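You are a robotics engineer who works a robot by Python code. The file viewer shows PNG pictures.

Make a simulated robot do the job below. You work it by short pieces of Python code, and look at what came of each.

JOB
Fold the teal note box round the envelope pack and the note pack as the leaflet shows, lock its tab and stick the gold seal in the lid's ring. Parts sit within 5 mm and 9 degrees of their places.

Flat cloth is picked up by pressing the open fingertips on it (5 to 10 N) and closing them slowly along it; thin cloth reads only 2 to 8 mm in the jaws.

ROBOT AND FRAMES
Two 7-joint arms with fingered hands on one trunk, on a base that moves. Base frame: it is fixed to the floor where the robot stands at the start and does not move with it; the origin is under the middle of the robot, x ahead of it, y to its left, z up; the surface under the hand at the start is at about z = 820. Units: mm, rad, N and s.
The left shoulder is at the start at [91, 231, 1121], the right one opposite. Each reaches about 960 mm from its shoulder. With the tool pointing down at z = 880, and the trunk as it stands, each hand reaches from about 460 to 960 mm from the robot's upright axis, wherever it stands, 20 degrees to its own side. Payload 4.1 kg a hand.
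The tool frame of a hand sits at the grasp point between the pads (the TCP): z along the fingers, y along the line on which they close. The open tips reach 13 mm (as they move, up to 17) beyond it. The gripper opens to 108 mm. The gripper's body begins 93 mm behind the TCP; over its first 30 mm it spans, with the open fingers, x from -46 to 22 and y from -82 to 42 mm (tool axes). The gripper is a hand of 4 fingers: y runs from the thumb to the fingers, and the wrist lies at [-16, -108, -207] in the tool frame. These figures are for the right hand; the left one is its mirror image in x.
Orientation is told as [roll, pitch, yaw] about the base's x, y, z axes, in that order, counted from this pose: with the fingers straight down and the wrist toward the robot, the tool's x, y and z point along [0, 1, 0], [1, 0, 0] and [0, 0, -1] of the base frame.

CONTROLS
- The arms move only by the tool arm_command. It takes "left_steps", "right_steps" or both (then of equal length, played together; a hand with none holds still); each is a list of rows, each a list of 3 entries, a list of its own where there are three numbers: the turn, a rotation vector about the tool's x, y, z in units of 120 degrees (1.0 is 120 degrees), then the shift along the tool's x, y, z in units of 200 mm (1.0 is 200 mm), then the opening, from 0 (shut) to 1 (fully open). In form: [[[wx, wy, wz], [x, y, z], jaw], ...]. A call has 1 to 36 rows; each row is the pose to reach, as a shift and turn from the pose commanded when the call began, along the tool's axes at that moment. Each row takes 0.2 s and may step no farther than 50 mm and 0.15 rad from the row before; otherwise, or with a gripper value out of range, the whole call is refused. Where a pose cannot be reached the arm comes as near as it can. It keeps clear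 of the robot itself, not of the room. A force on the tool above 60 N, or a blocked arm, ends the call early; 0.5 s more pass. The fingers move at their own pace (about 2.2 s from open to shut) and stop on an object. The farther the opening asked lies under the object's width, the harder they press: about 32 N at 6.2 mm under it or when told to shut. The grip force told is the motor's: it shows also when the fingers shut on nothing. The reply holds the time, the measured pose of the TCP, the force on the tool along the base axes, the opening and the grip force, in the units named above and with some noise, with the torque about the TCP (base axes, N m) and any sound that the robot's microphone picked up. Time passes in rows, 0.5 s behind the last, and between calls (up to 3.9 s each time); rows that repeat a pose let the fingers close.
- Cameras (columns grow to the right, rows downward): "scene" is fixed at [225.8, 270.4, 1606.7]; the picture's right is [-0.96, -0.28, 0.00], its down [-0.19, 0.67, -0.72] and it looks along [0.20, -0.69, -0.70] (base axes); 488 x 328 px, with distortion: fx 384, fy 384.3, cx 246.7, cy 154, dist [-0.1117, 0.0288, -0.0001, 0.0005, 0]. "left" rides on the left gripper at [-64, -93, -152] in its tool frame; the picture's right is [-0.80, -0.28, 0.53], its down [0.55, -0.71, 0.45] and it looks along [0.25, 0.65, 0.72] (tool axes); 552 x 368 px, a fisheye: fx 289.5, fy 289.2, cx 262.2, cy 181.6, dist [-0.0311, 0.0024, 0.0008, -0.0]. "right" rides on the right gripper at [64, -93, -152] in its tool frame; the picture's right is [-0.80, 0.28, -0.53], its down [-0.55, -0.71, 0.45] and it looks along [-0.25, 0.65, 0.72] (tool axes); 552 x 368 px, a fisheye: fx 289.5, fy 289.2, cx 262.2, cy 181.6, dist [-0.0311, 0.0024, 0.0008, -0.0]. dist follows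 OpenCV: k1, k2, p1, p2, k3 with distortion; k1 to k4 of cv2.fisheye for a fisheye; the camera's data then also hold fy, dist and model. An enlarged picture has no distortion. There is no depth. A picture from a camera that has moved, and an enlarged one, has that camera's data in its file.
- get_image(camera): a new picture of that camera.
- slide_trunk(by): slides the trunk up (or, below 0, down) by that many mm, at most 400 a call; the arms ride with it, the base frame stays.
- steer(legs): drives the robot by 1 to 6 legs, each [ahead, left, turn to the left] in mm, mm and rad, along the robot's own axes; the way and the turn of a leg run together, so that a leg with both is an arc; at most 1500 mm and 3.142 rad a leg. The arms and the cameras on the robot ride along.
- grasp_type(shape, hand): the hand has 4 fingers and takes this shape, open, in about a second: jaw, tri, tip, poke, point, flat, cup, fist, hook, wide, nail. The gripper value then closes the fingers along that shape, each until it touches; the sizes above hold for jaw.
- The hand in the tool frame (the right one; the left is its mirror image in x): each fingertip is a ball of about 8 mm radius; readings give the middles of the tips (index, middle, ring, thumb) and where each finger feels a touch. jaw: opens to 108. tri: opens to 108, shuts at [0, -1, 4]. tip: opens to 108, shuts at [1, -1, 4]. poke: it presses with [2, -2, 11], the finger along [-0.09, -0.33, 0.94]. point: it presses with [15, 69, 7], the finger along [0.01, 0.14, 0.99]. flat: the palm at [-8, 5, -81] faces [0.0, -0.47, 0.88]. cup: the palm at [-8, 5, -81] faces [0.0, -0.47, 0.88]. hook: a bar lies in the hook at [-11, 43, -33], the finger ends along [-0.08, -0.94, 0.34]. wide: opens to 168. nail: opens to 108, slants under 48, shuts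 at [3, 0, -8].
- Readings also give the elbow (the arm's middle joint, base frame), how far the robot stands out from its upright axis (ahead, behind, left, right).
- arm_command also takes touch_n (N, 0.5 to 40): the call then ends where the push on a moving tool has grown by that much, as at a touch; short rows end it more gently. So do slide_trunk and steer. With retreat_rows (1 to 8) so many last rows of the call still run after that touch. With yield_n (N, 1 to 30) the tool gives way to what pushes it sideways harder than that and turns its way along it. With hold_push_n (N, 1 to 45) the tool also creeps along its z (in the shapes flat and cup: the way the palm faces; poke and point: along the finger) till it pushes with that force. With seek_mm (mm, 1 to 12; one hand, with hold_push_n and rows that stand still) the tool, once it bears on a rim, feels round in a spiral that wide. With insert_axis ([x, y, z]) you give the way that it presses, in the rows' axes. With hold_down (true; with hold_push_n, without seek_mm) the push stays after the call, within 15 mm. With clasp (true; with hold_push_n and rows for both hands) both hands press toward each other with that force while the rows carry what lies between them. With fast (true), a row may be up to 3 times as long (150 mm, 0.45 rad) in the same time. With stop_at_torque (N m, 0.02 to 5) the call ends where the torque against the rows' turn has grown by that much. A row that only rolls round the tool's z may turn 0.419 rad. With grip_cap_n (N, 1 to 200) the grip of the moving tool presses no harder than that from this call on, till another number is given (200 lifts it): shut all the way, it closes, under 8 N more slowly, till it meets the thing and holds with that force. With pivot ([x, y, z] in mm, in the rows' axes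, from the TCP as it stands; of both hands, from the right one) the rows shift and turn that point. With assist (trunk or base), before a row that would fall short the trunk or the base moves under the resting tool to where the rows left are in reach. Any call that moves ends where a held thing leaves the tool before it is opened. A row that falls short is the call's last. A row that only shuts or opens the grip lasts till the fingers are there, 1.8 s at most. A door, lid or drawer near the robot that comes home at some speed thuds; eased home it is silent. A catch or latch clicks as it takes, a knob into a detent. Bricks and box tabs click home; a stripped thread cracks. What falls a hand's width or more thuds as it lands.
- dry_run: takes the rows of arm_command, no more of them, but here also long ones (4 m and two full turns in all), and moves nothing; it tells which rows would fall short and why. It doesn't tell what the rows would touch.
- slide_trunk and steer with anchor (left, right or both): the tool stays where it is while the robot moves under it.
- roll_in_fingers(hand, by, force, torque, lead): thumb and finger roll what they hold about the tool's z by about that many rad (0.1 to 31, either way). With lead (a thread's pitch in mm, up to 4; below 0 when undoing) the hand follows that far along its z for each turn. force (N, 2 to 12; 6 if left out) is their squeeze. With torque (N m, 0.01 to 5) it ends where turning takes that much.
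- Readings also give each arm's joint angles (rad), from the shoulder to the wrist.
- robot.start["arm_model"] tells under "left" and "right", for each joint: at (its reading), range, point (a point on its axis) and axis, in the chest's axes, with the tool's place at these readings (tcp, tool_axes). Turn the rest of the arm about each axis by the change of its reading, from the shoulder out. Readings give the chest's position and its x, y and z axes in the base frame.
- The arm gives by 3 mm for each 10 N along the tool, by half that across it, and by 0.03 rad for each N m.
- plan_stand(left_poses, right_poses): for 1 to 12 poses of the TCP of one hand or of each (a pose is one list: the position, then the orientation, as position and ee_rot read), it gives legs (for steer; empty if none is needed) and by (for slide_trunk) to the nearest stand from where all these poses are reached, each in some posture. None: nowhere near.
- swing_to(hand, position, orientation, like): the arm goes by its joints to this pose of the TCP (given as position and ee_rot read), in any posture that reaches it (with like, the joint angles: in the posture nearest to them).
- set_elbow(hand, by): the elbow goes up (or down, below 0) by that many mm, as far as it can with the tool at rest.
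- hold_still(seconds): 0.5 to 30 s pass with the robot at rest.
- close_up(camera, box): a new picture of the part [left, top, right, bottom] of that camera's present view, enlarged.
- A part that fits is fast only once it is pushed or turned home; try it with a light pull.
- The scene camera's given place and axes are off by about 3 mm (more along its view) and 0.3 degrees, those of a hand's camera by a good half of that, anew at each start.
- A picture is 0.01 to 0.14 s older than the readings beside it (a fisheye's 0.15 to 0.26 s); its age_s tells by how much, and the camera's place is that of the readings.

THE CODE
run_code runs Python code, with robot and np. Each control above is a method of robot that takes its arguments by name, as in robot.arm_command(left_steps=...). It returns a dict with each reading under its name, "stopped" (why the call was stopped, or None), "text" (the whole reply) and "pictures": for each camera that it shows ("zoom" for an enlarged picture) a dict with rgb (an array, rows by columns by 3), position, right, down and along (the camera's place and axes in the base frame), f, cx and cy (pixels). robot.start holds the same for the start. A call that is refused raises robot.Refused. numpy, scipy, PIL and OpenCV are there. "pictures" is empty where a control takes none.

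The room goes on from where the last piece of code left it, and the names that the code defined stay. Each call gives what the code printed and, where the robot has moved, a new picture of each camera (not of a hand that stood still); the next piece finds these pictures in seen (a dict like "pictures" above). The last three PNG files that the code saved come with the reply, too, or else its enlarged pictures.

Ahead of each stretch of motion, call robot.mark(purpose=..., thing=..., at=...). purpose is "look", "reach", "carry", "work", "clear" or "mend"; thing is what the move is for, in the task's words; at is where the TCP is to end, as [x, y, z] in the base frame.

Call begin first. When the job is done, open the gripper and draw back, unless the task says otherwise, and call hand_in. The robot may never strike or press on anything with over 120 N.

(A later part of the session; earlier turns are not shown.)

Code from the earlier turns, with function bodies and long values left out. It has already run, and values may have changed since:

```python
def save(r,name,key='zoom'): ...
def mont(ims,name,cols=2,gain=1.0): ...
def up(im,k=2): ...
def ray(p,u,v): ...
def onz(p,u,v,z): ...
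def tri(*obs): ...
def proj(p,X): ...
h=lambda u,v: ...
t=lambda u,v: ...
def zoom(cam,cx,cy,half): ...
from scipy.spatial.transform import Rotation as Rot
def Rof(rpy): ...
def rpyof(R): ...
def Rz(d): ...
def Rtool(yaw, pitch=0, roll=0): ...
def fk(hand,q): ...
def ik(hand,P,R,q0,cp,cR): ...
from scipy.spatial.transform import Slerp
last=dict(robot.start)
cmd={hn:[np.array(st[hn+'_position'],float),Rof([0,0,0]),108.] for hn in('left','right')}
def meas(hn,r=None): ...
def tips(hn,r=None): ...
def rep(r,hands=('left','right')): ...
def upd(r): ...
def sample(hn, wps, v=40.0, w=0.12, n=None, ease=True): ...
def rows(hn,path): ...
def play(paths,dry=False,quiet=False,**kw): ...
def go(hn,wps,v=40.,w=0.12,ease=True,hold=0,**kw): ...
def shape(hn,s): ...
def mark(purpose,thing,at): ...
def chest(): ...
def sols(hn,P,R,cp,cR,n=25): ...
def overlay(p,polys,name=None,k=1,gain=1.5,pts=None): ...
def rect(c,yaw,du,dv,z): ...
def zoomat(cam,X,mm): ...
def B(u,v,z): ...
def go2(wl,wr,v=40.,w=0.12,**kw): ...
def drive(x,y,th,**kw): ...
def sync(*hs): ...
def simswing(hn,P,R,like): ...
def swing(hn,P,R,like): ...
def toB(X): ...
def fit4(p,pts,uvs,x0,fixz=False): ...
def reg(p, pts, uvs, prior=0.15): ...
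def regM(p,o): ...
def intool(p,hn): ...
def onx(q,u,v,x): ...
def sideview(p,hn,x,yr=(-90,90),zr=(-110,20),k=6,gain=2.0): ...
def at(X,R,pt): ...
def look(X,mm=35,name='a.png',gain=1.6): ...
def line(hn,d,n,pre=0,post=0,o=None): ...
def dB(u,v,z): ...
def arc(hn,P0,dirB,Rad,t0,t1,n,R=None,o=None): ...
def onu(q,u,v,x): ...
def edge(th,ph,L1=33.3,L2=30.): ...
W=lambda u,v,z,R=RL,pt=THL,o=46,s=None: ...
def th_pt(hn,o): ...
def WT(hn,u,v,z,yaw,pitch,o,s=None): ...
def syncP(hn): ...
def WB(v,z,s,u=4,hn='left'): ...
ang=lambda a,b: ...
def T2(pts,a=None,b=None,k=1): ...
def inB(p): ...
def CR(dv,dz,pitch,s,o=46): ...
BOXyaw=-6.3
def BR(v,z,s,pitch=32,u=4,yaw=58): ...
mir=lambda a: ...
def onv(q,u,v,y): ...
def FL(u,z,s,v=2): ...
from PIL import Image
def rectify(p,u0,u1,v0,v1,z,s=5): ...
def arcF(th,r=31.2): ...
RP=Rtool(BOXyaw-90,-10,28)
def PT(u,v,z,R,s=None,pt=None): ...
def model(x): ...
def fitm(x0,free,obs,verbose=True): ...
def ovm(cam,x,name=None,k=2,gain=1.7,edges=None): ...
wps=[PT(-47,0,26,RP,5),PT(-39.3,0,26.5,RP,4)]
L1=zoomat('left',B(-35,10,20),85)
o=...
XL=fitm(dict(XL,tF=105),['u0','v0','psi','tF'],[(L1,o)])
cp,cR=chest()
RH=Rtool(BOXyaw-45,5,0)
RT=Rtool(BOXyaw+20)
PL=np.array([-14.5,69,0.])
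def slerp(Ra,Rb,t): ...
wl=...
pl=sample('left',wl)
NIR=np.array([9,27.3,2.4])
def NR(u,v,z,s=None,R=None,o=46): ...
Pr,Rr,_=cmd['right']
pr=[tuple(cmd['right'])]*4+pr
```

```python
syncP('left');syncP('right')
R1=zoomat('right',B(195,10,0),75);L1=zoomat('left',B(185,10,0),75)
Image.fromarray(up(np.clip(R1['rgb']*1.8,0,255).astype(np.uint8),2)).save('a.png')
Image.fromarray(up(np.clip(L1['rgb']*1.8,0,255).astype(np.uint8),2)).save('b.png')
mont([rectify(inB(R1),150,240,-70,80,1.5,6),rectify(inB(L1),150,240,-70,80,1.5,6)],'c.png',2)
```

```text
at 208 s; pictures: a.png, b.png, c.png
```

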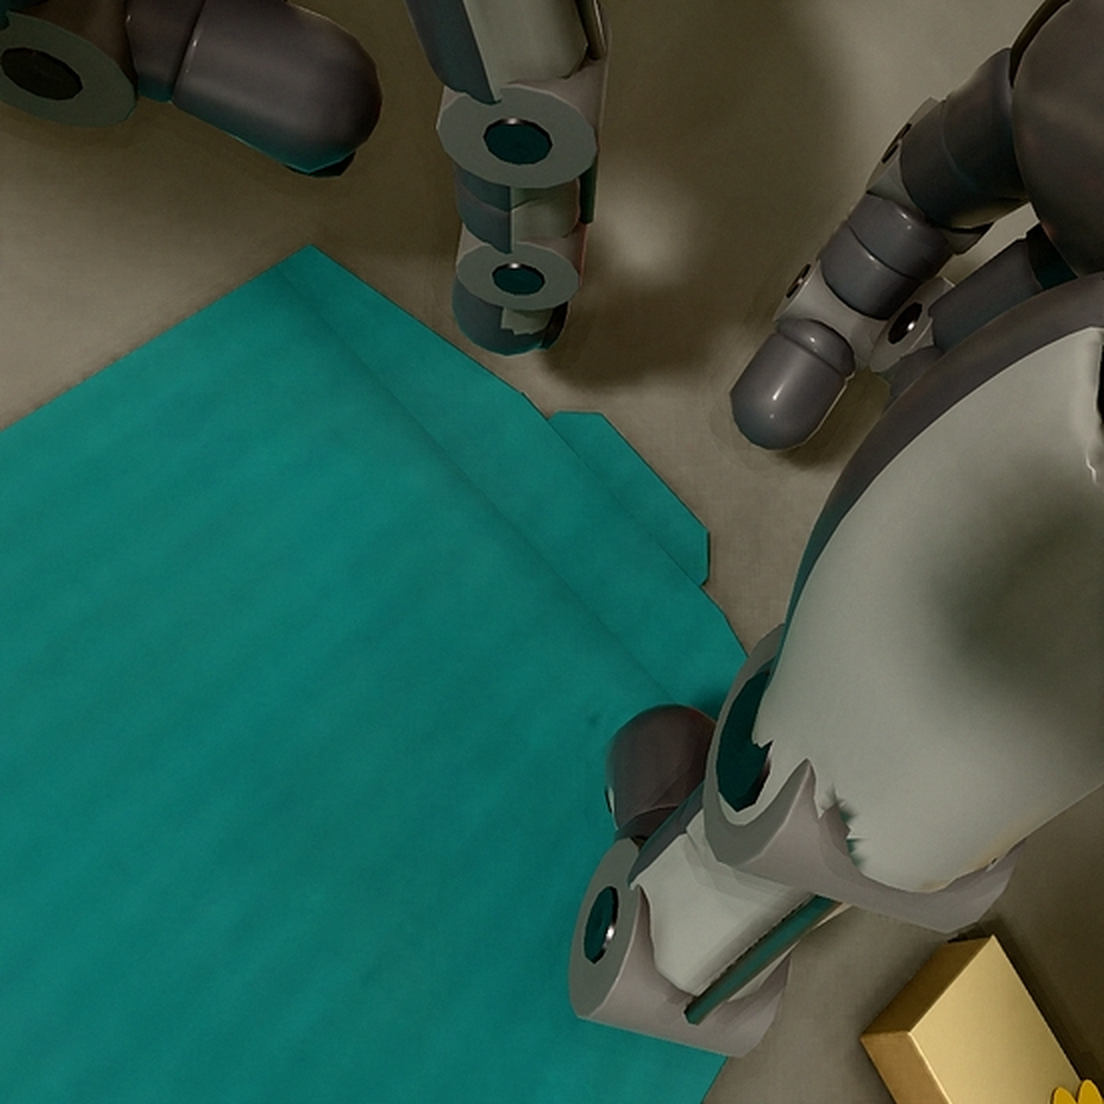

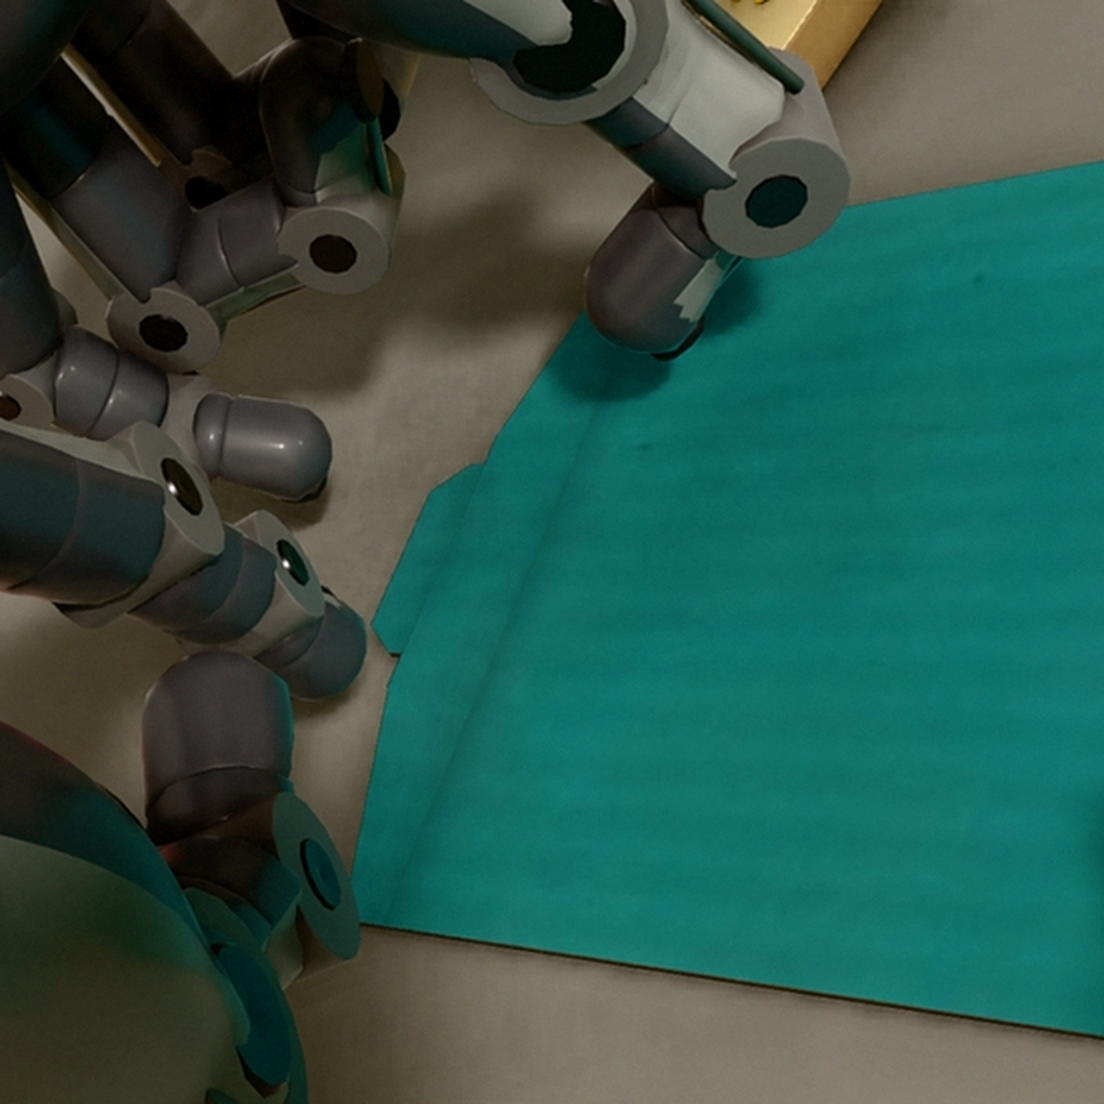

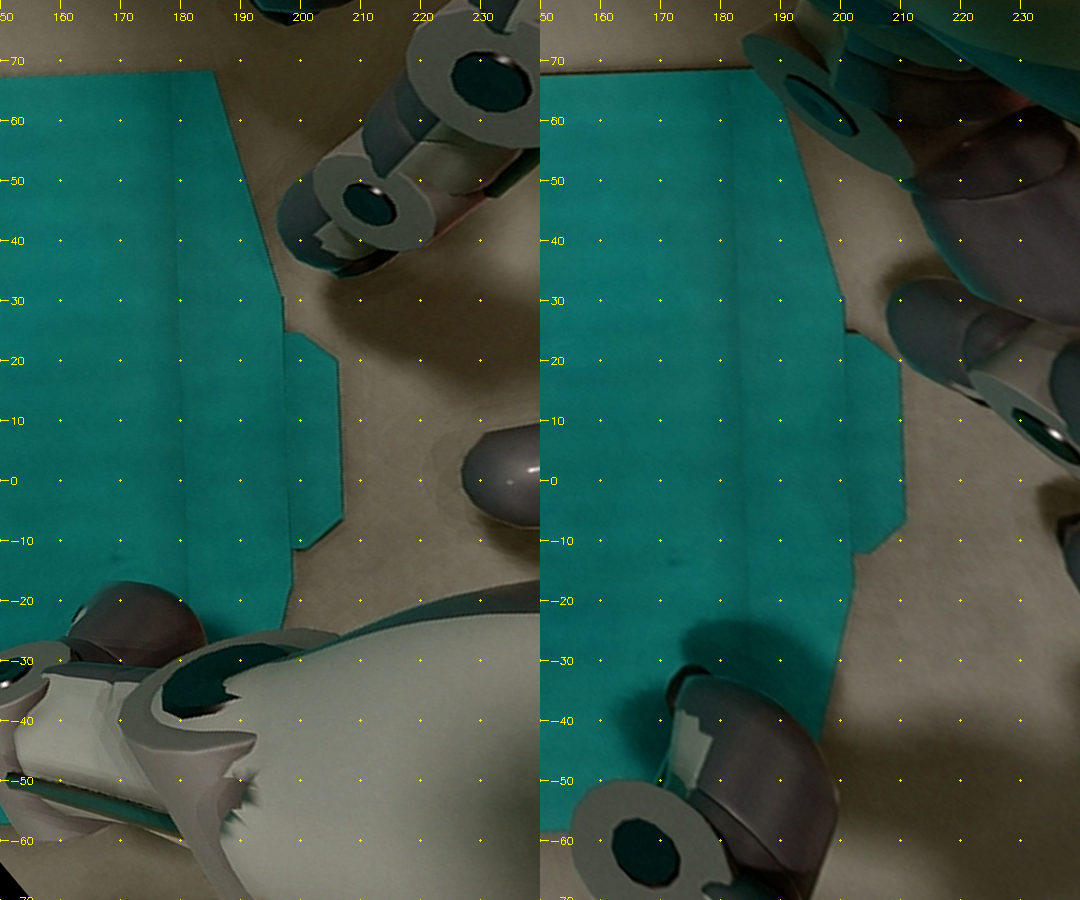

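```python
qL=inB(L1);qR=inB(R1)
tl=toB(tips('left')[0]);tr=toB(tips('right')[0]);tt=toB(tips('right')[3])
for nm,q_ in(('L',qL),('R',qR)):
    print(nm,q_['position'],[(proj(q_,p)[0]*2+.5).round() for p in(tl,tr,tt)])
print(tri((qL,*h(318,648)),(qR,*h(505,303))),tl)
print(tri((qL,*h(285,447)),(qR,*h(780,398))),tr)
print(tri((qL,*h(645,292)),(qR,*h(668,765))),tt)
print('tab corners',tri((qL,*h(372,623)),(qR,*h(603,413))),tri((qL,*h(429,494)),(qR,*h(708,532))))
```

```text
L [ 29.4 127.5 166.7] [array([318., 645.]), array([296., 456.]), array([650., 285.])]
R [ 78.6  18.4 169.3] [array([512., 289.]), array([782., 400.]), array([687., 766.])]
(array([187.7,  40.4,  27.2]), np.float64(1.0130614939712614)) [187.9  40.8  28.6]
(array([216.8,   3.7,  26.3]), np.float64(0.8212679500664404)) [218.6   2.7  23.2]
(array([159.8, -18.7,  27.4]), np.float64(0.8119612535025)) [161.6 -21.3  26.1]
tab corners (array([206.8,  20.1,   2.8]), np.float64(1.0237137085080896)) (array([208.5,  -6. ,   1.8]), np.float64(1.438879613357437))
at 208 s; pictures: none, as the robot has not moved
```

```python
RT=Rtool(BOXyaw+20,-2)
IB=np.array([0.4,31.1,-6.9])
def NR(u,v,z,s=None,R=None,o=46): 
    R=RT if R is None else R
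    return (at(B(u,v,z),R,IB),R,o)+((s,) if s else ())
PL=np.array([-13.6,67,-0.1])
mark('reach','tab',NR(216,3,13)[0])
r=go2([PT(187.5,38,11,RH,6)],[NR(216,3,13.5,4)])
mark('work','lip',cmd['left'][0])
r=play({'left':line('left',[0,0,0],4)},hold_push_n=15,hold_down=True)
print(toB(tips('left')[0]),[toB(t) for t in tips('right')])
```

```text
t 209.0 stopped None
left [474.7, -382.4, 825.6] rot [ -0.1  -5.2 -51.3] F [-0.2, -0.8, 0.4] T [0.03, -0.04, 0.02] open 0.0 grip 0.0
   tips [[-13.6, 67.0, -0.1], [10.6, -8.4, -60.9], [26.6, -9.4, -67.8], [-10.7, 35.3, -29.5]] cmd-meas [-0.1 -0.1 -0.5]
right [500.4, -489.3, 827.7] rot [-0.1  1.5 13.9] F [-0.3, 0.7, 0.1] T [0.03, 0.02, 0.01] open 46.5 grip 0.0
   tips [[0.4, 31.1, -6.9], [-9.9, -4.3, -50.4], [-27.3, -6.8, -60.2], [-2.5, -30.7, -10.0]] cmd-meas [-0.5  0.5 -0. ]
  > left joints allow a turn about the tool's z of: [2.967, -0.873]
  > right joints allow a turn about the tool's z of: [1.222, -1.222]
t 210.2 stopped None
left [475.8, -384.9, 817.4] rot [ -0.4  -6.6 -51.2] F [-1.5, 4.1, 10.1] T [-0.72, -0.34, 0.01] open 0.0 grip 0.1
   tips [[-14.6, 69.2, -0.9], [10.6, -8.4, -60.9], [26.6, -9.4, -67.8], [-10.7, 35.3, -29.5]] cmd-meas [0. 0. 0.]
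  > left_mean force: [-1.02, 2.59, 6.89]
  > left_still pressing with: 15
  > left_touch: [[-17.1, 68.8, 4.3], -, -, -]
  > right_mean force: [0.21, 0.27, 0.17]
  > left joints allow a turn about the tool's z of: [2.793, -1.047]
[189.6  33.8   6.3] [array([215.9,   3. ,  13.9]), array([187.3, -18.4,  58.3]), array([191.2, -35.5,  68.2]), array([159. , -21. ,  18.6])]
at 210 s; pictures: scene, right, left
```

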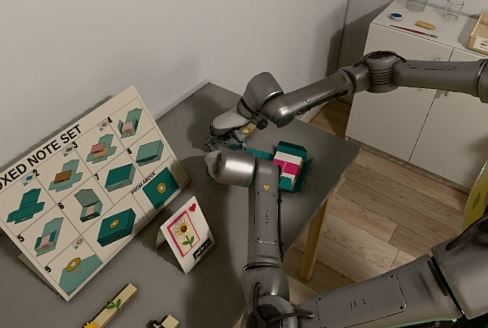

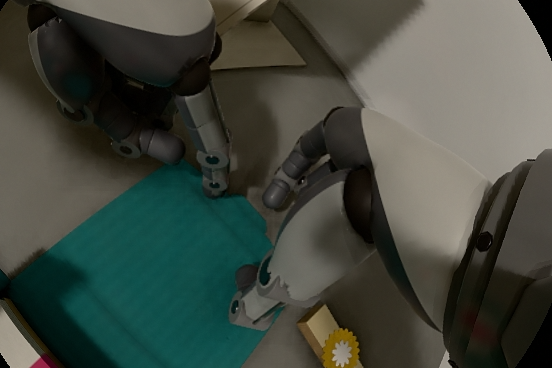

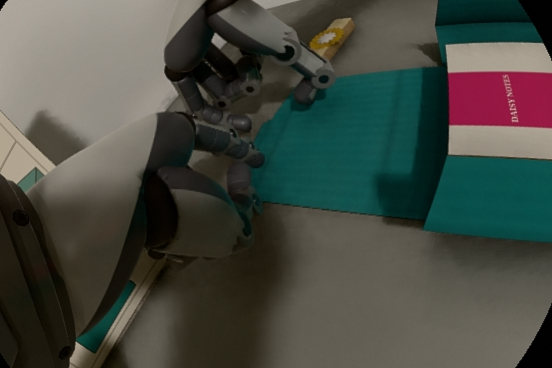

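```python
def tabview(name='c.png',X=None,mm=55):
    global R1,L1
    X=B(195,12,3) if X is None else X
    R1=zoomat('right',X,mm);L1=zoomat('left',X,mm)
    a=np.clip(R1['rgb']*1.8,0,255).astype(np.uint8);b=np.clip(L1['rgb']*1.8,0,255).astype(np.uint8)
    mont([a,b,rectify(inB(R1),150,240,-35,55,2,6),rectify(inB(L1),150,240,-35,55,2,6)],name,2)
tabview()
```

```text
at 210 s; pictures: c.png
```

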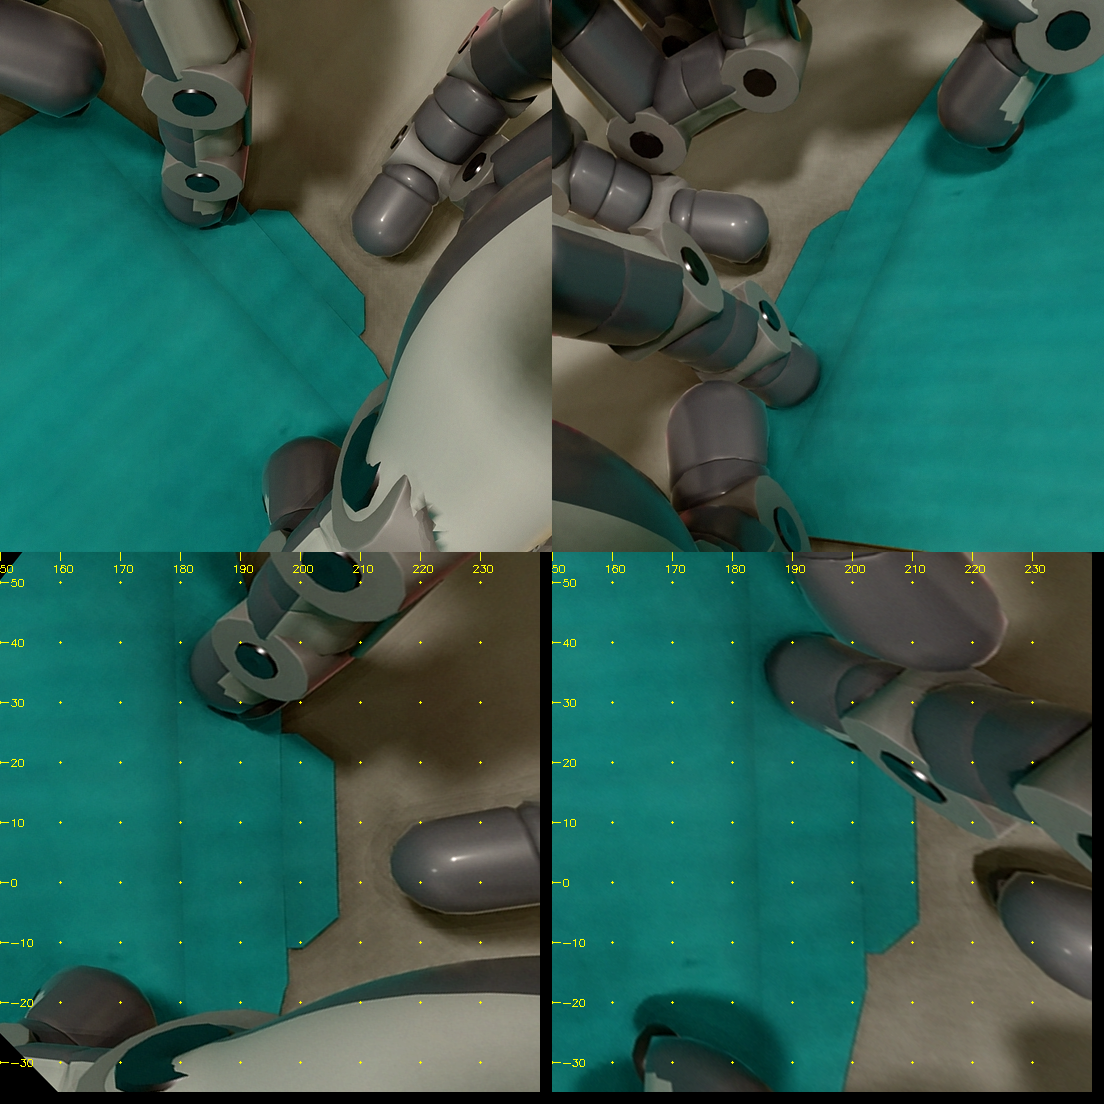

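```python
mark('reach','tab',NR(212,3,10)[0])
r=play({'right':line('right',[0,0,-5],5)},touch_n=1.5)
print([toB(t) for t in tips('right')],last['left_ft_force'],toB(tips('left')[0]))
```

```text
t 211.7 stopped None
right [499.1, -489.3, 823.6] rot [-0.1  1.5 13.9] F [-0.2, 0.0, 0.0] T [0.01, -0.02, 0.0] open 46.5 grip 0.0
   tips [[0.4, 31.1, -6.9], [-9.9, -4.3, -50.4], [-27.3, -6.8, -60.2], [-2.5, -30.7, -10.0]] cmd-meas [ 0.8  0.5 -0.9]
  > left_still pressing with: 15
  > left_touch: [[-16.0, 70.0, 4.0], -, -, -]
  > right joints allow a turn about the tool's z of: [1.222, -1.222]
[array([215.2,   2.5,   9.7]), array([186.6, -18.9,  54.1]), array([190.5, -36. ,  64. ]), array([158.3, -21.5,  14.4])] [-2.0, 2.5, 14.1] [190.6  32.9   6.2]
at 212 s; pictures: scene, right
```

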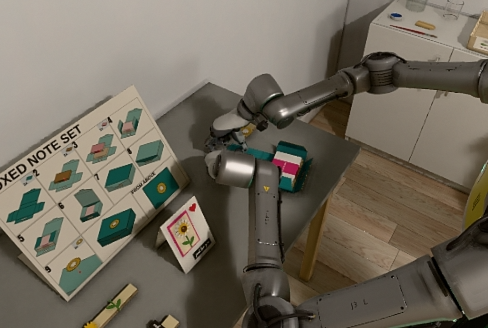

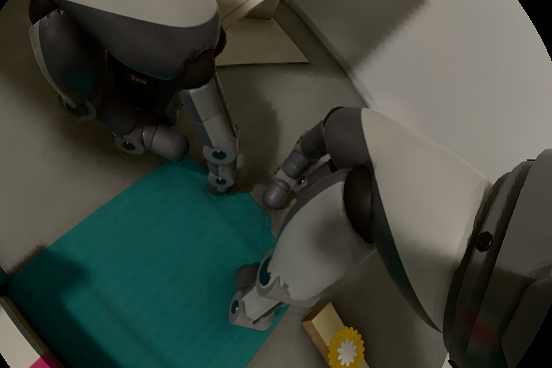

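```python
r=play({'right':line('right',dB(-3.5,0,0),5,pre=4,post=2)},hold_push_n=1.8)
print([toB(t) for t in tips('right')],last['left_ft_force'],toB(tips('left')[0]))
tabview()
```

```text
t 214.2 stopped None
right [495.1, -489.0, 822.1] rot [-0.1  1.7 13.9] F [1.0, 0.7, 2.7] T [0.01, -0.04, -0.01] open 46.5 grip 0.0
   tips [[-0.5, 31.0, -7.9], [-9.9, -4.3, -50.4], [-27.3, -6.8, -60.2], [-2.5, -30.7, -10.0]] cmd-meas [0. 0. 0.]
  > left_mean force: [-1.27, 1.95, 13.79]
  > left_still pressing with: 15
  > left_touch: [[-16.8, 69.7, 5.0], -, -, -]
  > right_mean force: [0.93, -0.33, 2.43]
  > right_touch: [[3.7, 29.6, 1.4], -, -, -]
  > right joints allow a turn about the tool's z of: [1.222, -1.222]
[array([211.4,   1.5,   9.1]), array([182.7, -19. ,  52.6]), array([186.7, -36.1,  62.5]), array([154.3, -21.6,  13. ])] [-0.7, 2.6, 14.0] [190.3  33.4   5.5]
at 214 s; pictures: scene, right, left, c.png
```

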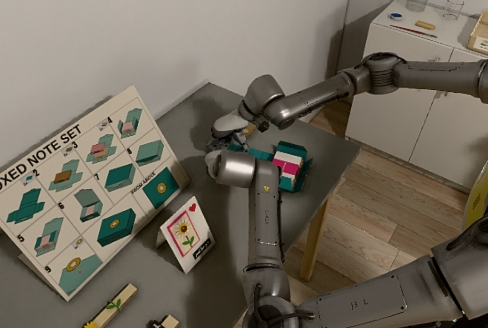

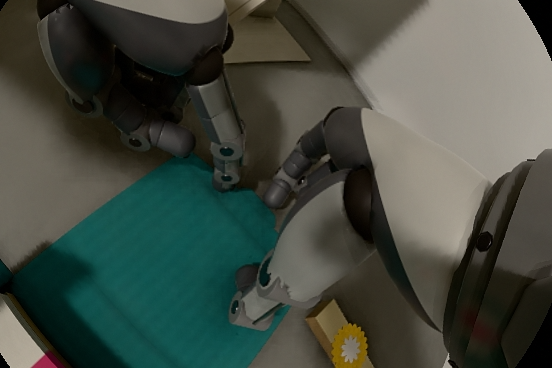

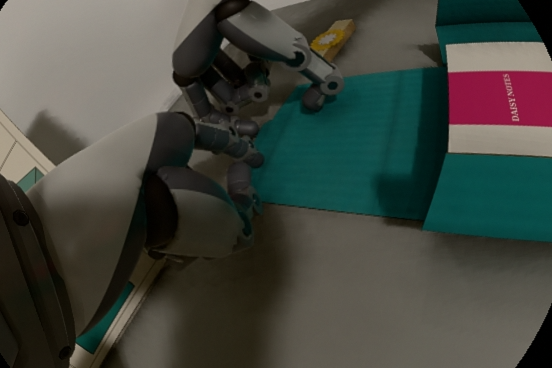

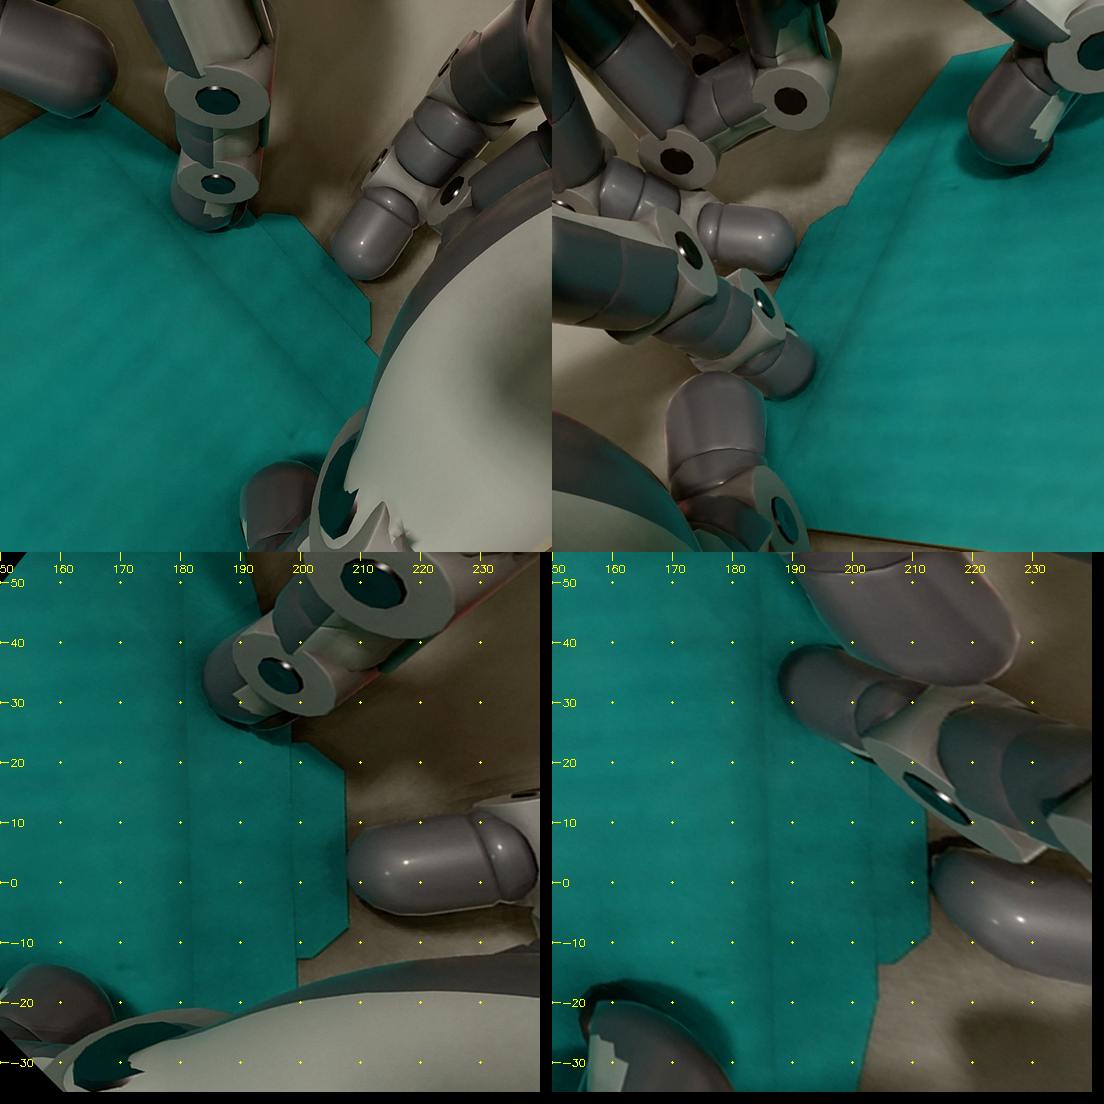

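```python
r=play({'right':line('right',dB(-2.0,0,0),3,post=2)},hold_push_n=1.5)
print([toB(t) for t in tips('right')],last['left_ft_force'],toB(tips('left')[0]))
tabview(X=B(203,5,3),mm=25)
```

```text
t 215.7 stopped None
right [494.6, -488.8, 822.5] rot [-0.1  1.7 13.8] F [2.5, -1.3, 1.8] T [0.03, -0.05, -0.06] open 48.9 grip 0.0
   tips [[0.2, 31.6, -7.4], [-9.9, -4.3, -50.4], [-27.3, -6.8, -60.2], [-2.5, -30.7, -10.0]] cmd-meas [0. 0. 0.]
  > left_mean force: [-2.07, 2.65, 15.47]
  > left_still pressing with: 15
  > left_touch: [[-16.3, 68.8, 5.1], -, -, -]
  > right_mean force: [2.09, -0.26, 1.8]
  > right_touch: [[3.5, 29.9, 2.1], -, -, -]
  > right joints allow a turn about the tool's z of: [1.222, -1.222]
[array([211.2,   2.5,   8.9]), array([182.2, -18.8,  53. ]), array([186.1, -35.9,  62.9]), array([153.8, -21.4,  13.4])] [-2.6, 1.9, 15.5] [190.5  33.2   5.7]
at 216 s; pictures: scene, left, c.png
```

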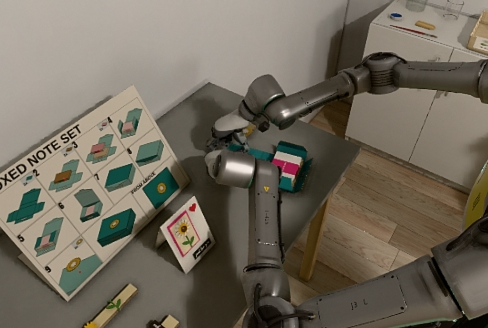

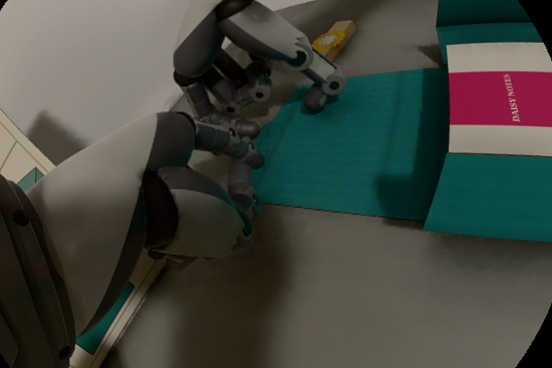

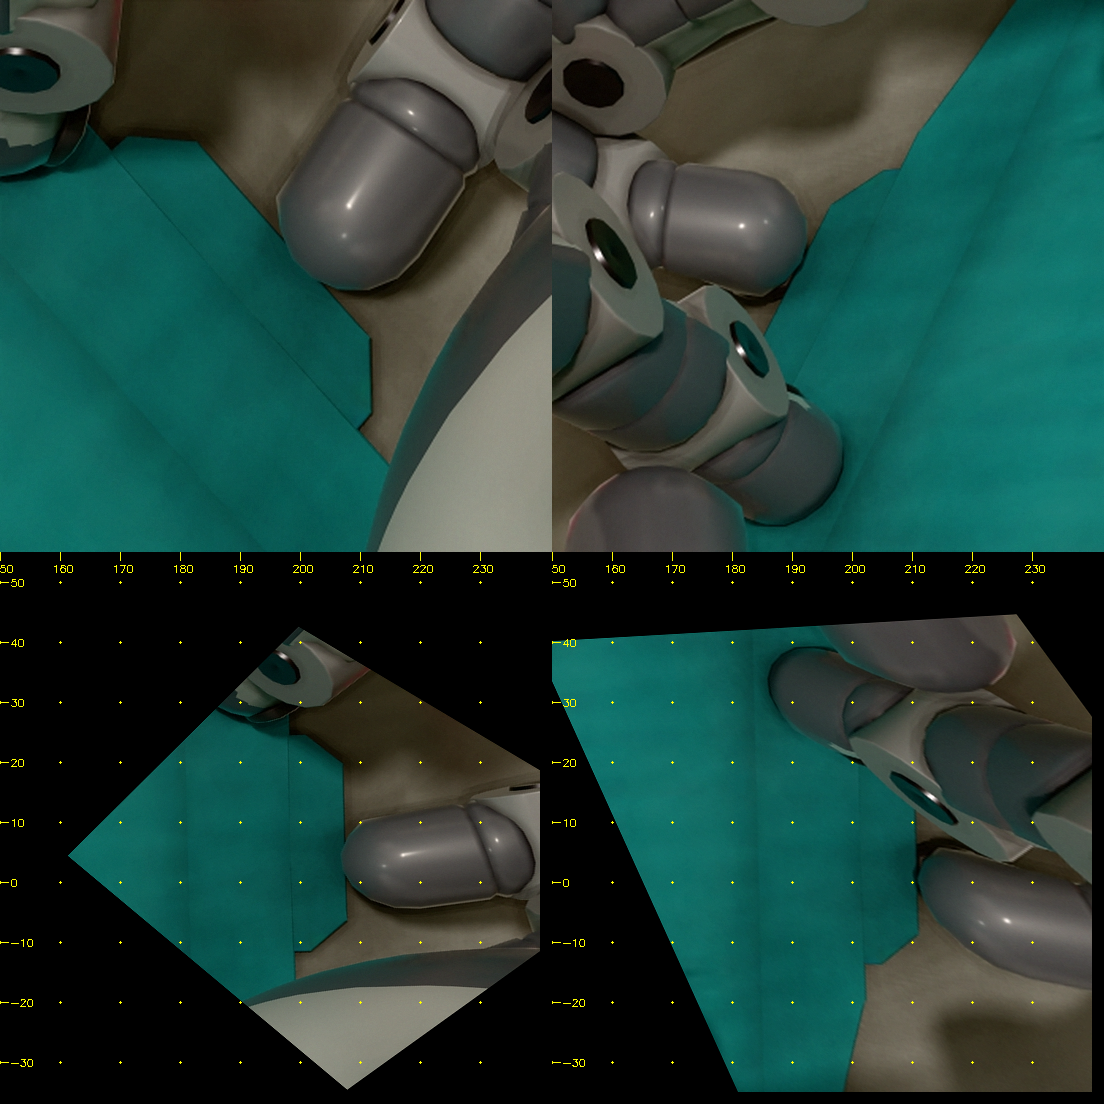

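```python
P0=cmd['right'][0].copy();Rr=cmd['right'][1]
def rel(pts,P0,R,o=46): return [(P0+dB(a,0,b),R,o) for a,b in pts]
pts=[(-0.8,0),(-1.6,0.2),(-1.8,1.2),(-1.9,2.3),(-2.2,3.4),(-2.9,4.6),(-3.9,5.6),(-5.3,6.2),(-7,6.5)]
mark('work','tab',P0+dB(-7,0,6.5))
r=play({'right':rel(pts,P0,Rr)})
print([toB(t) for t in tips('right')],last['left_ft_force'],toB(tips('left')[0]))
tabview(X=B(200,5,5),mm=25)
```

```text
t 218.7 stopped None
right [488.0, -489.6, 827.7] rot [ 0.   1.9 14. ] F [0.6, -0.1, -0.1] T [0.01, 0.02, 0.03] open 44.8 grip 0.1
   tips [[0.9, 29.1, -7.2], [-9.9, -4.3, -50.4], [-27.3, -6.8, -60.2], [-2.5, -30.7, -10.0]] cmd-meas [-0.4  1.6  1.3]
  > left_still pressing with: 15
  > left_touch: [[-16.2, 68.8, 5.0], -, -, -]
  > right joints allow a turn about the tool's z of: [1.222, -1.222]
[array([202.2,   0.8,  13.9]), array([175.9, -20.4,  58.2]), array([179.9, -37.4,  68.1]), array([147.4, -23. ,  18.7])] [-0.9, 2.3, 15.8] [190.   34.    6.5]
at 219 s; pictures: scene, right, c.png
```

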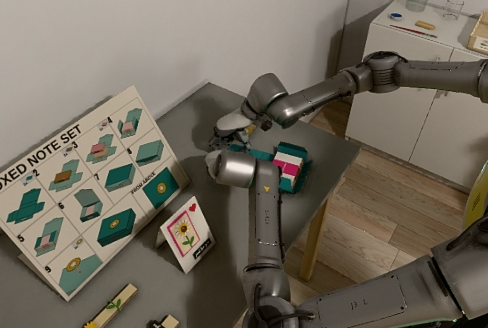

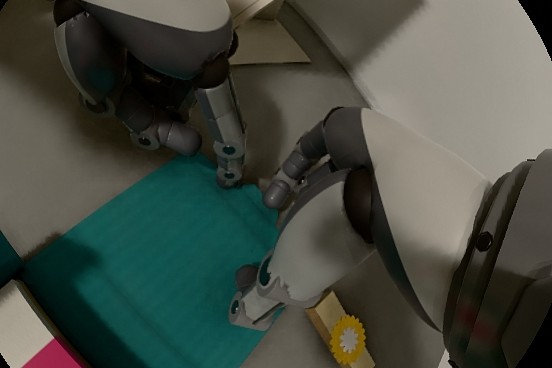

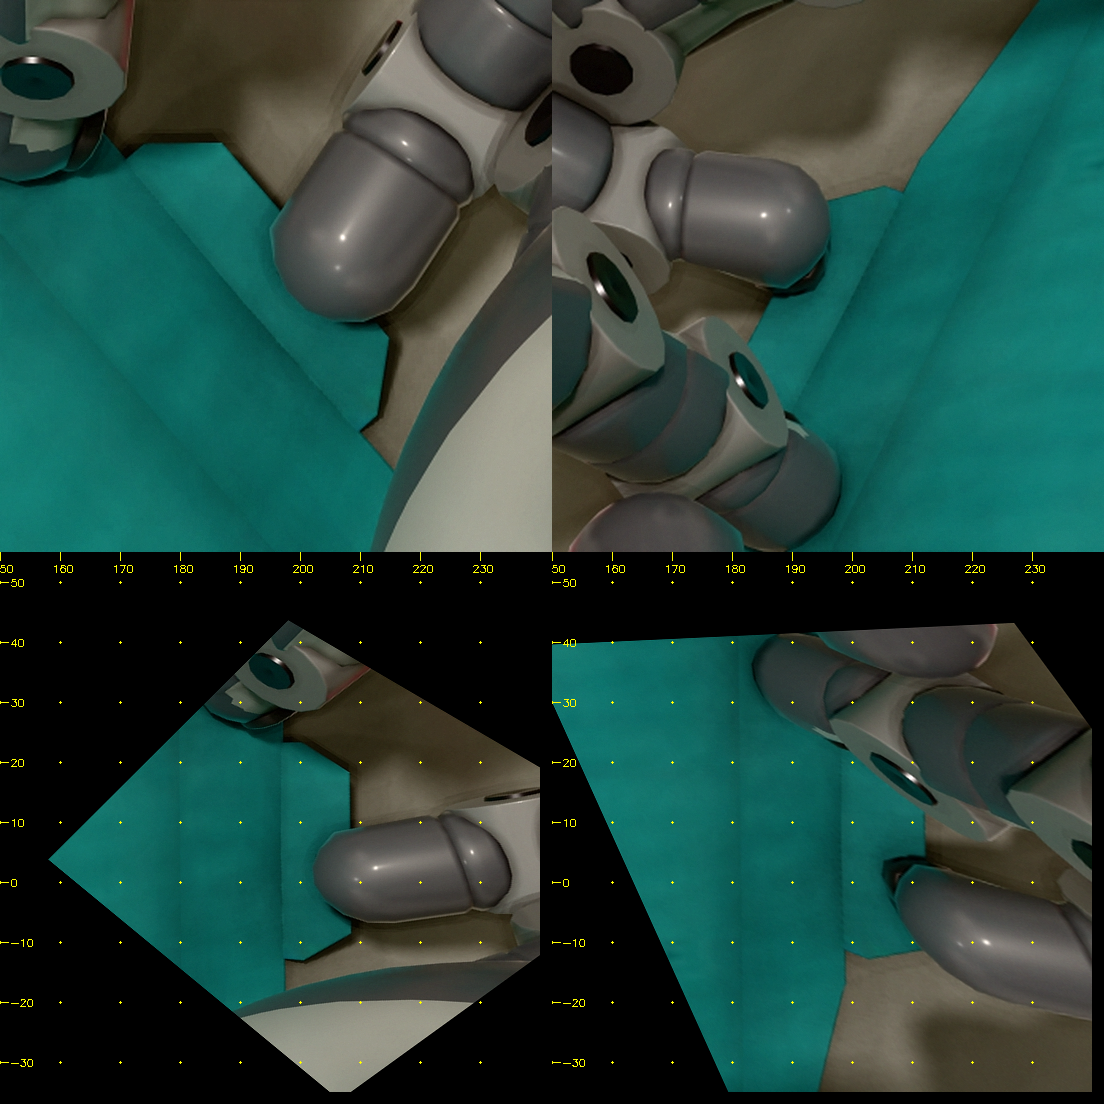

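```python
syncP('right')
IB=np.array(last['right_fingertips'][0],float);print(IB)
RT2=Rtool(BOXyaw+20,-16)
wps=[NR(205,1,19,4,slerp(Rr,RT2,.25)),NR(215,2,17,5,slerp(Rr,RT2,.7)),NR(218,3,10.5,4,RT2)]
mark('mend','tab',wps[-1][0])
r=go('right',wps,w=0.06)
print([toB(t) for t in tips('right')],last['left_ft_force'],toB(tips('left')[0]))
tabview(X=B(203,5,5),mm=25)
```

```text
[ 0.9 29.1 -7.2]
t 220.5 stopped None
right [502.3, -486.6, 832.5] rot [ 0.2 15.6 13.8] F [-0.1, 0.3, 0.9] T [-0.02, -0.01, 0.0] open 44.8 grip 0.1
   tips [[0.9, 29.1, -7.2], [-9.9, -4.3, -50.4], [-27.3, -6.8, -60.2], [-2.5, -30.7, -10.0]] cmd-meas [ 1.  -2.6 -0.9]
  > left_still pressing with: 15
  > left_touch: [[-15.9, 68.9, 4.9], -, -, -]
  > right joints allow a turn about the tool's z of: [1.047, -0.698]
[array([216.7,   5.5,  11.6]), array([201.1, -11.8,  62.2]), array([207.3, -28.1,  72.2]), array([164.5, -17.2,  30.4])] [-1.2, 0.4, 15.0] [190.3  33.6   6.7]
at 220 s; pictures: scene, right, c.png
```

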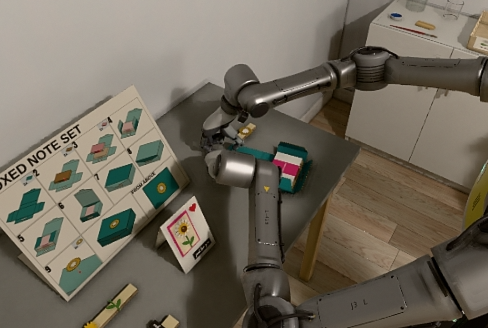

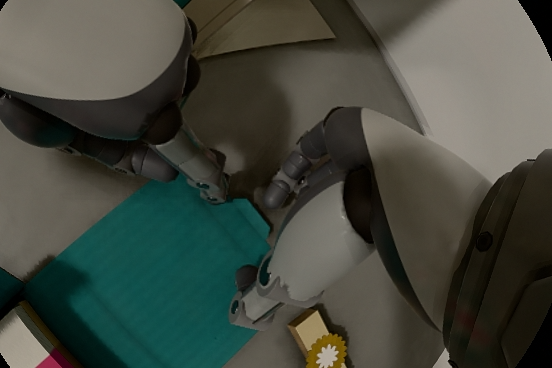

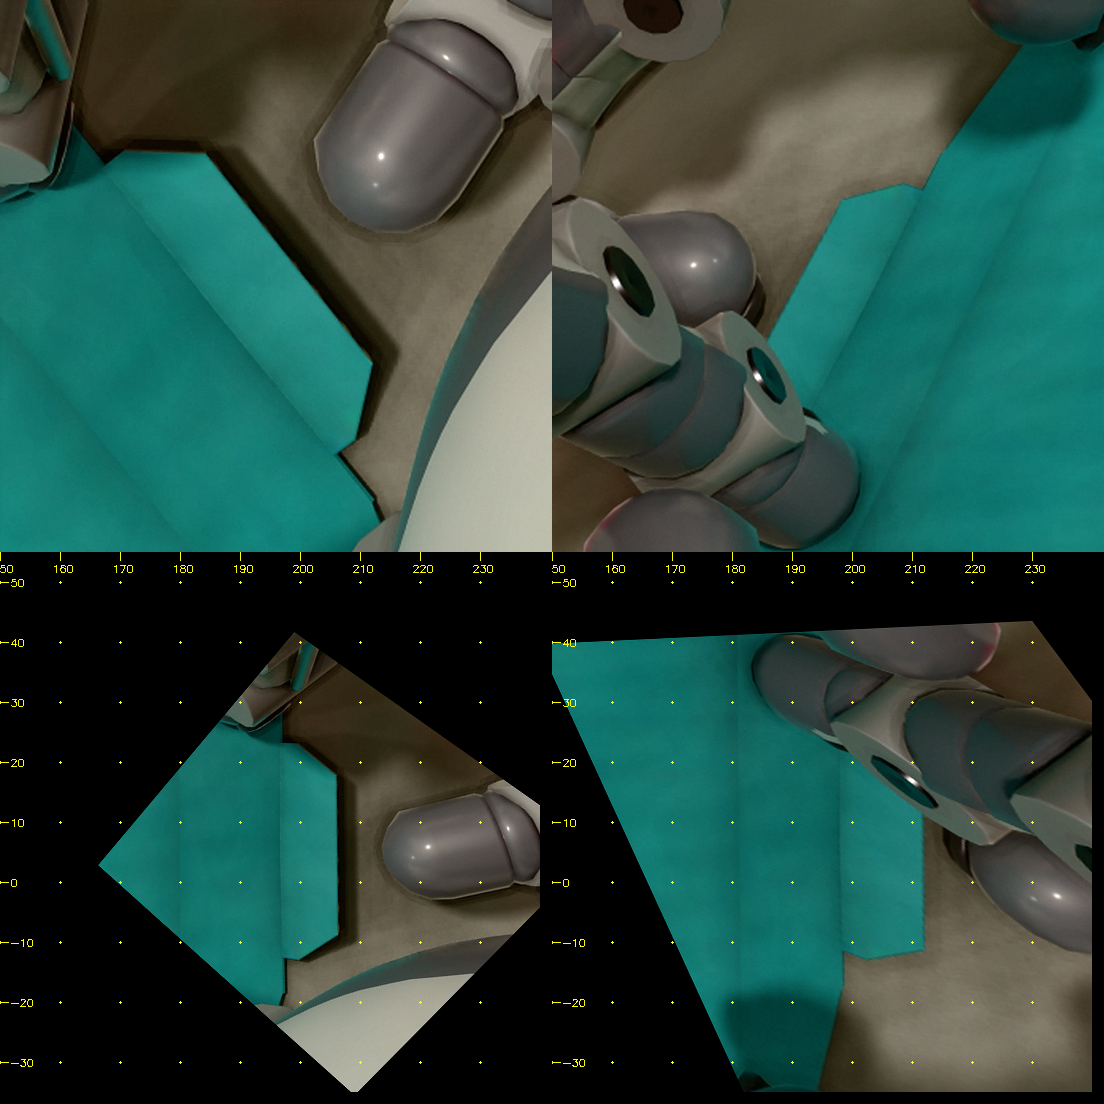

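```python
qL=inB(L1);qR=inB(R1);print(qL['position'],qR['position'])
print('edge right corner',tri((qR,372,364),(qL,842-552,200)))
print('hinge right corner',tri((qR,338,454),(qL,922-552,190)))
print('chamfer',tri((qR,356,441),(qL,904-552,184)))
print('ball',tri((qR,377,170),(qL,698-552,270)),toB(tips('right')[0]))
```

```text
[ 28.5 126.5 136.7] [121.3  37.6 183.6]
edge right corner (array([204.6,  -6.9,   6.7]), np.float64(0.9696815891360379))
hinge right corner (array([198.1, -12.2,   1.7]), np.float64(0.8750386361245963))
chamfer (array([199.9, -12.1,   3.2]), np.float64(0.955015426869049))
ball (array([215.2,   8. ,  12.6]), np.float64(1.388308994700661)) [216.7   5.5  11.6]
at 220 s; pictures: none, as the robot has not moved
```

```python
syncP('right')
HU=198.8
pts=[(17,9.6),(15,8.5),(13.4,8.5),(12.2,8.9),(11,10),(9.5,11.3),(8,12.4),(6.2,13.4),(4.2,14)]
path=[NR(HU+a,4,b,None,RT2) for a,b in pts]
mark('work','tab',path[-1][0])
r=play({'right':path})
print([toB(t) for t in tips('right')],last['left_ft_force'],toB(tips('left')[0]))
tabview(X=B(200,5,5),mm=25)
```

```text
t 222.8 stopped None
right [489.6, -488.7, 835.9] rot [ 0.2 15.6 13.8] F [2.5, 0.8, 0.9] T [0.04, -0.09, -0.03] open 48.5 grip 0.1
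   tips [[0.2, 32.0, -7.6], [-9.9, -4.3, -50.4], [-27.3, -6.8, -60.2], [-2.5, -30.7, -10.0]] cmd-meas [-1.1  2.1 -0.8]
  > left_still pressing with: 15
  > left_touch: [[-17.2, 68.4, 5.9], -, -, -]
  > right_touch: [[3.0, 29.6, 0.9], -, -, -]
  > right joints allow a turn about the tool's z of: [1.222, -0.873]
[array([207.3,   2.3,  14.6]), array([188.7, -15.3,  65.6]), array([194.9, -31.6,  75.6]), array([152.1, -20.7,  33.8])] [-2.2, 1.1, 15.0] [188.8  35.    6.6]
at 223 s; pictures: scene, right, left, c.png
```

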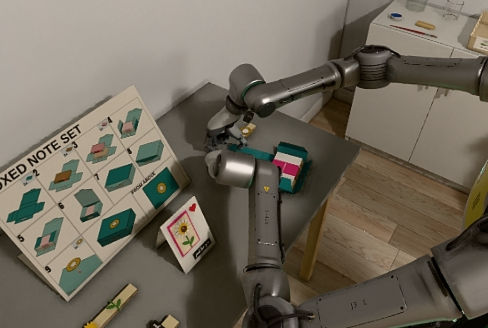

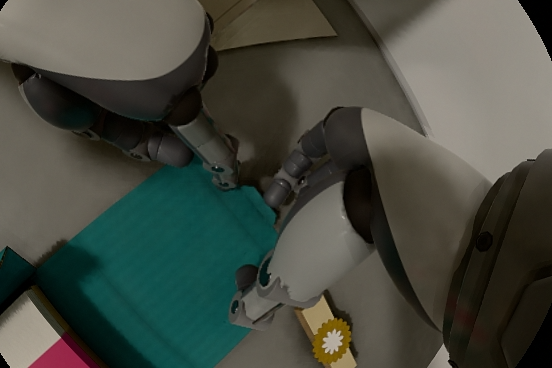

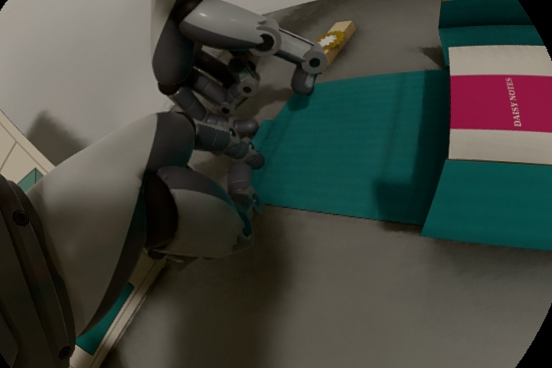

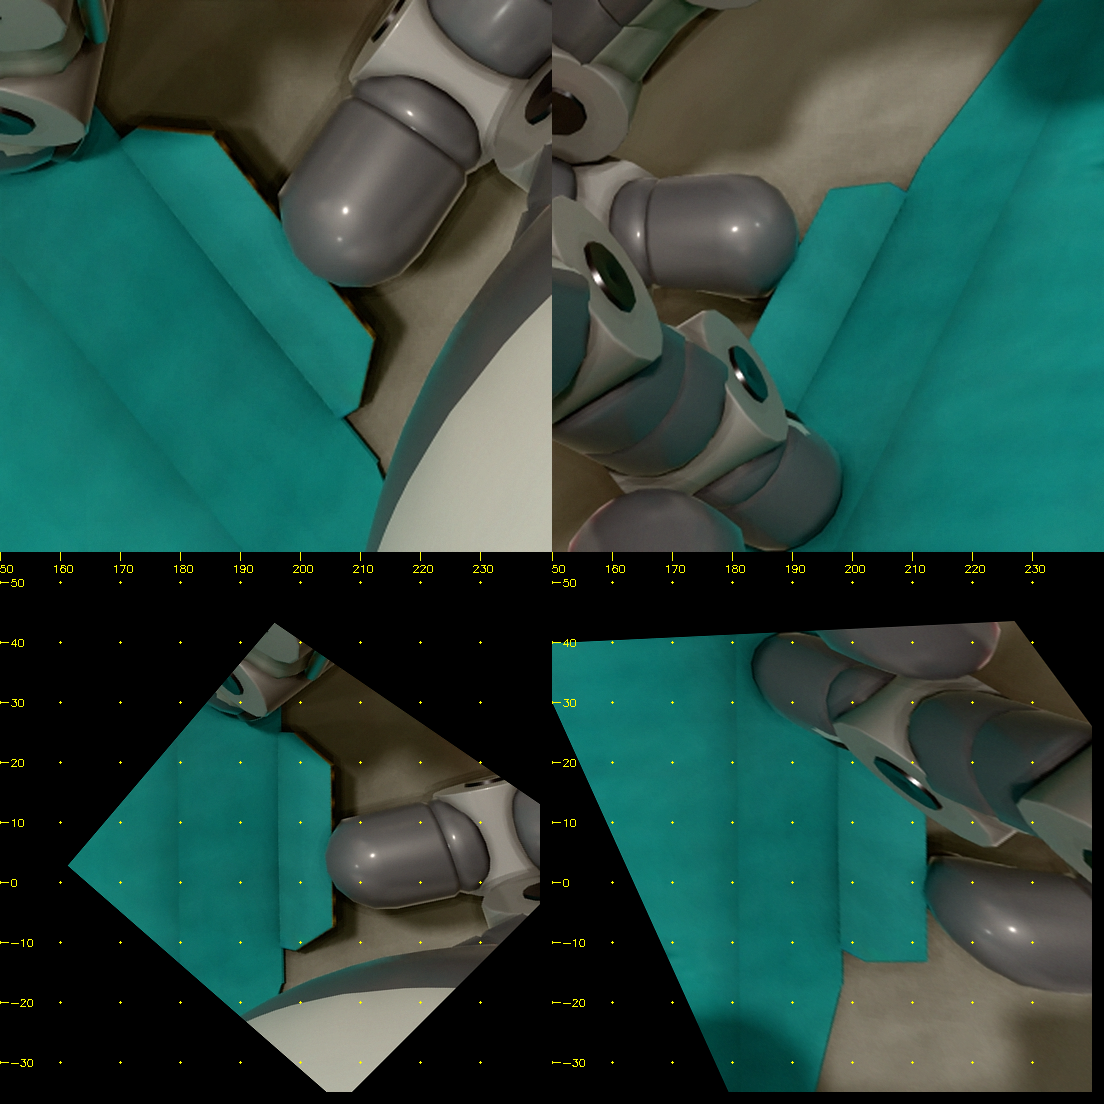

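```python
qL=inB(L1);qR=inB(R1)
e=tri((qR,374,338),(qL,830-552,190))[0];hh=tri((qR,344,418),(qL,907-552,192))[0];print(e,hh,np.degrees(np.arctan2(e[2]-hh[2],e[0]-hh[0])))
print('touch',toB(meas('right')[0]+meas('right')[1]@np.array(last['right_touch'][0])))
```

```text
[201.8  -5.4   9.4] [197.2 -10.8   2.5] 56.36815823741919
touch [202.    3.4   7.1]
at 223 s; pictures: none, as the robot has not moved
```

```python
P0=cmd['right'][0].copy();Rr=cmd['right'][1]
pts=[(-1.3,-0.3),(-2.7,-0.6),(-4,-0.9),(-5.3,-1.3),(-6.5,-2),(-7.4,-2.9),(-8,-3.8)]
mark('work','tab',P0+dB(-8,0,-3.8))
r=play({'right':rel(pts,P0,Rr)})
print([toB(t) for t in tips('right')],last['left_ft_force'],toB(tips('left')[0]))
if 'right_touch' in r: print('touch',toB(meas('right')[0]+meas('right')[1]@np.array(r['right_touch'][0])))
tabview(X=B(197,5,5),mm=25)
```

```text
t 224.7 stopped None
right [482.1, -486.1, 831.2] rot [ 0.2 15.6 13.8] F [-0.3, -0.5, 1.4] T [-0.01, -0.02, 0.02] open 44.6 grip 0.0
   tips [[1.3, 29.2, -7.9], [-9.9, -4.3, -50.4], [-27.3, -6.8, -60.2], [-2.5, -30.7, -10.0]] cmd-meas [-1.5  0.4  0.1]
  > left_still pressing with: 15
  > left_touch: [[-16.0, 69.4, 5.7], -, -, -]
  > right_touch: [[3.3, 26.9, 0.9], -, -, -]
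  > right joints allow a turn about the tool's z of: [1.047, -0.873]
[array([196.7,   4.2,  11. ]), array([181. , -13.6,  60.9]), array([187.2, -29.9,  70.9]), array([144.3, -18.9,  29.1])] [-1.9, -0.1, 15.1] [189.8  33.8   6.9]
touch [191.7   4.6   3.1]
at 225 s; pictures: scene, right, c.png
```

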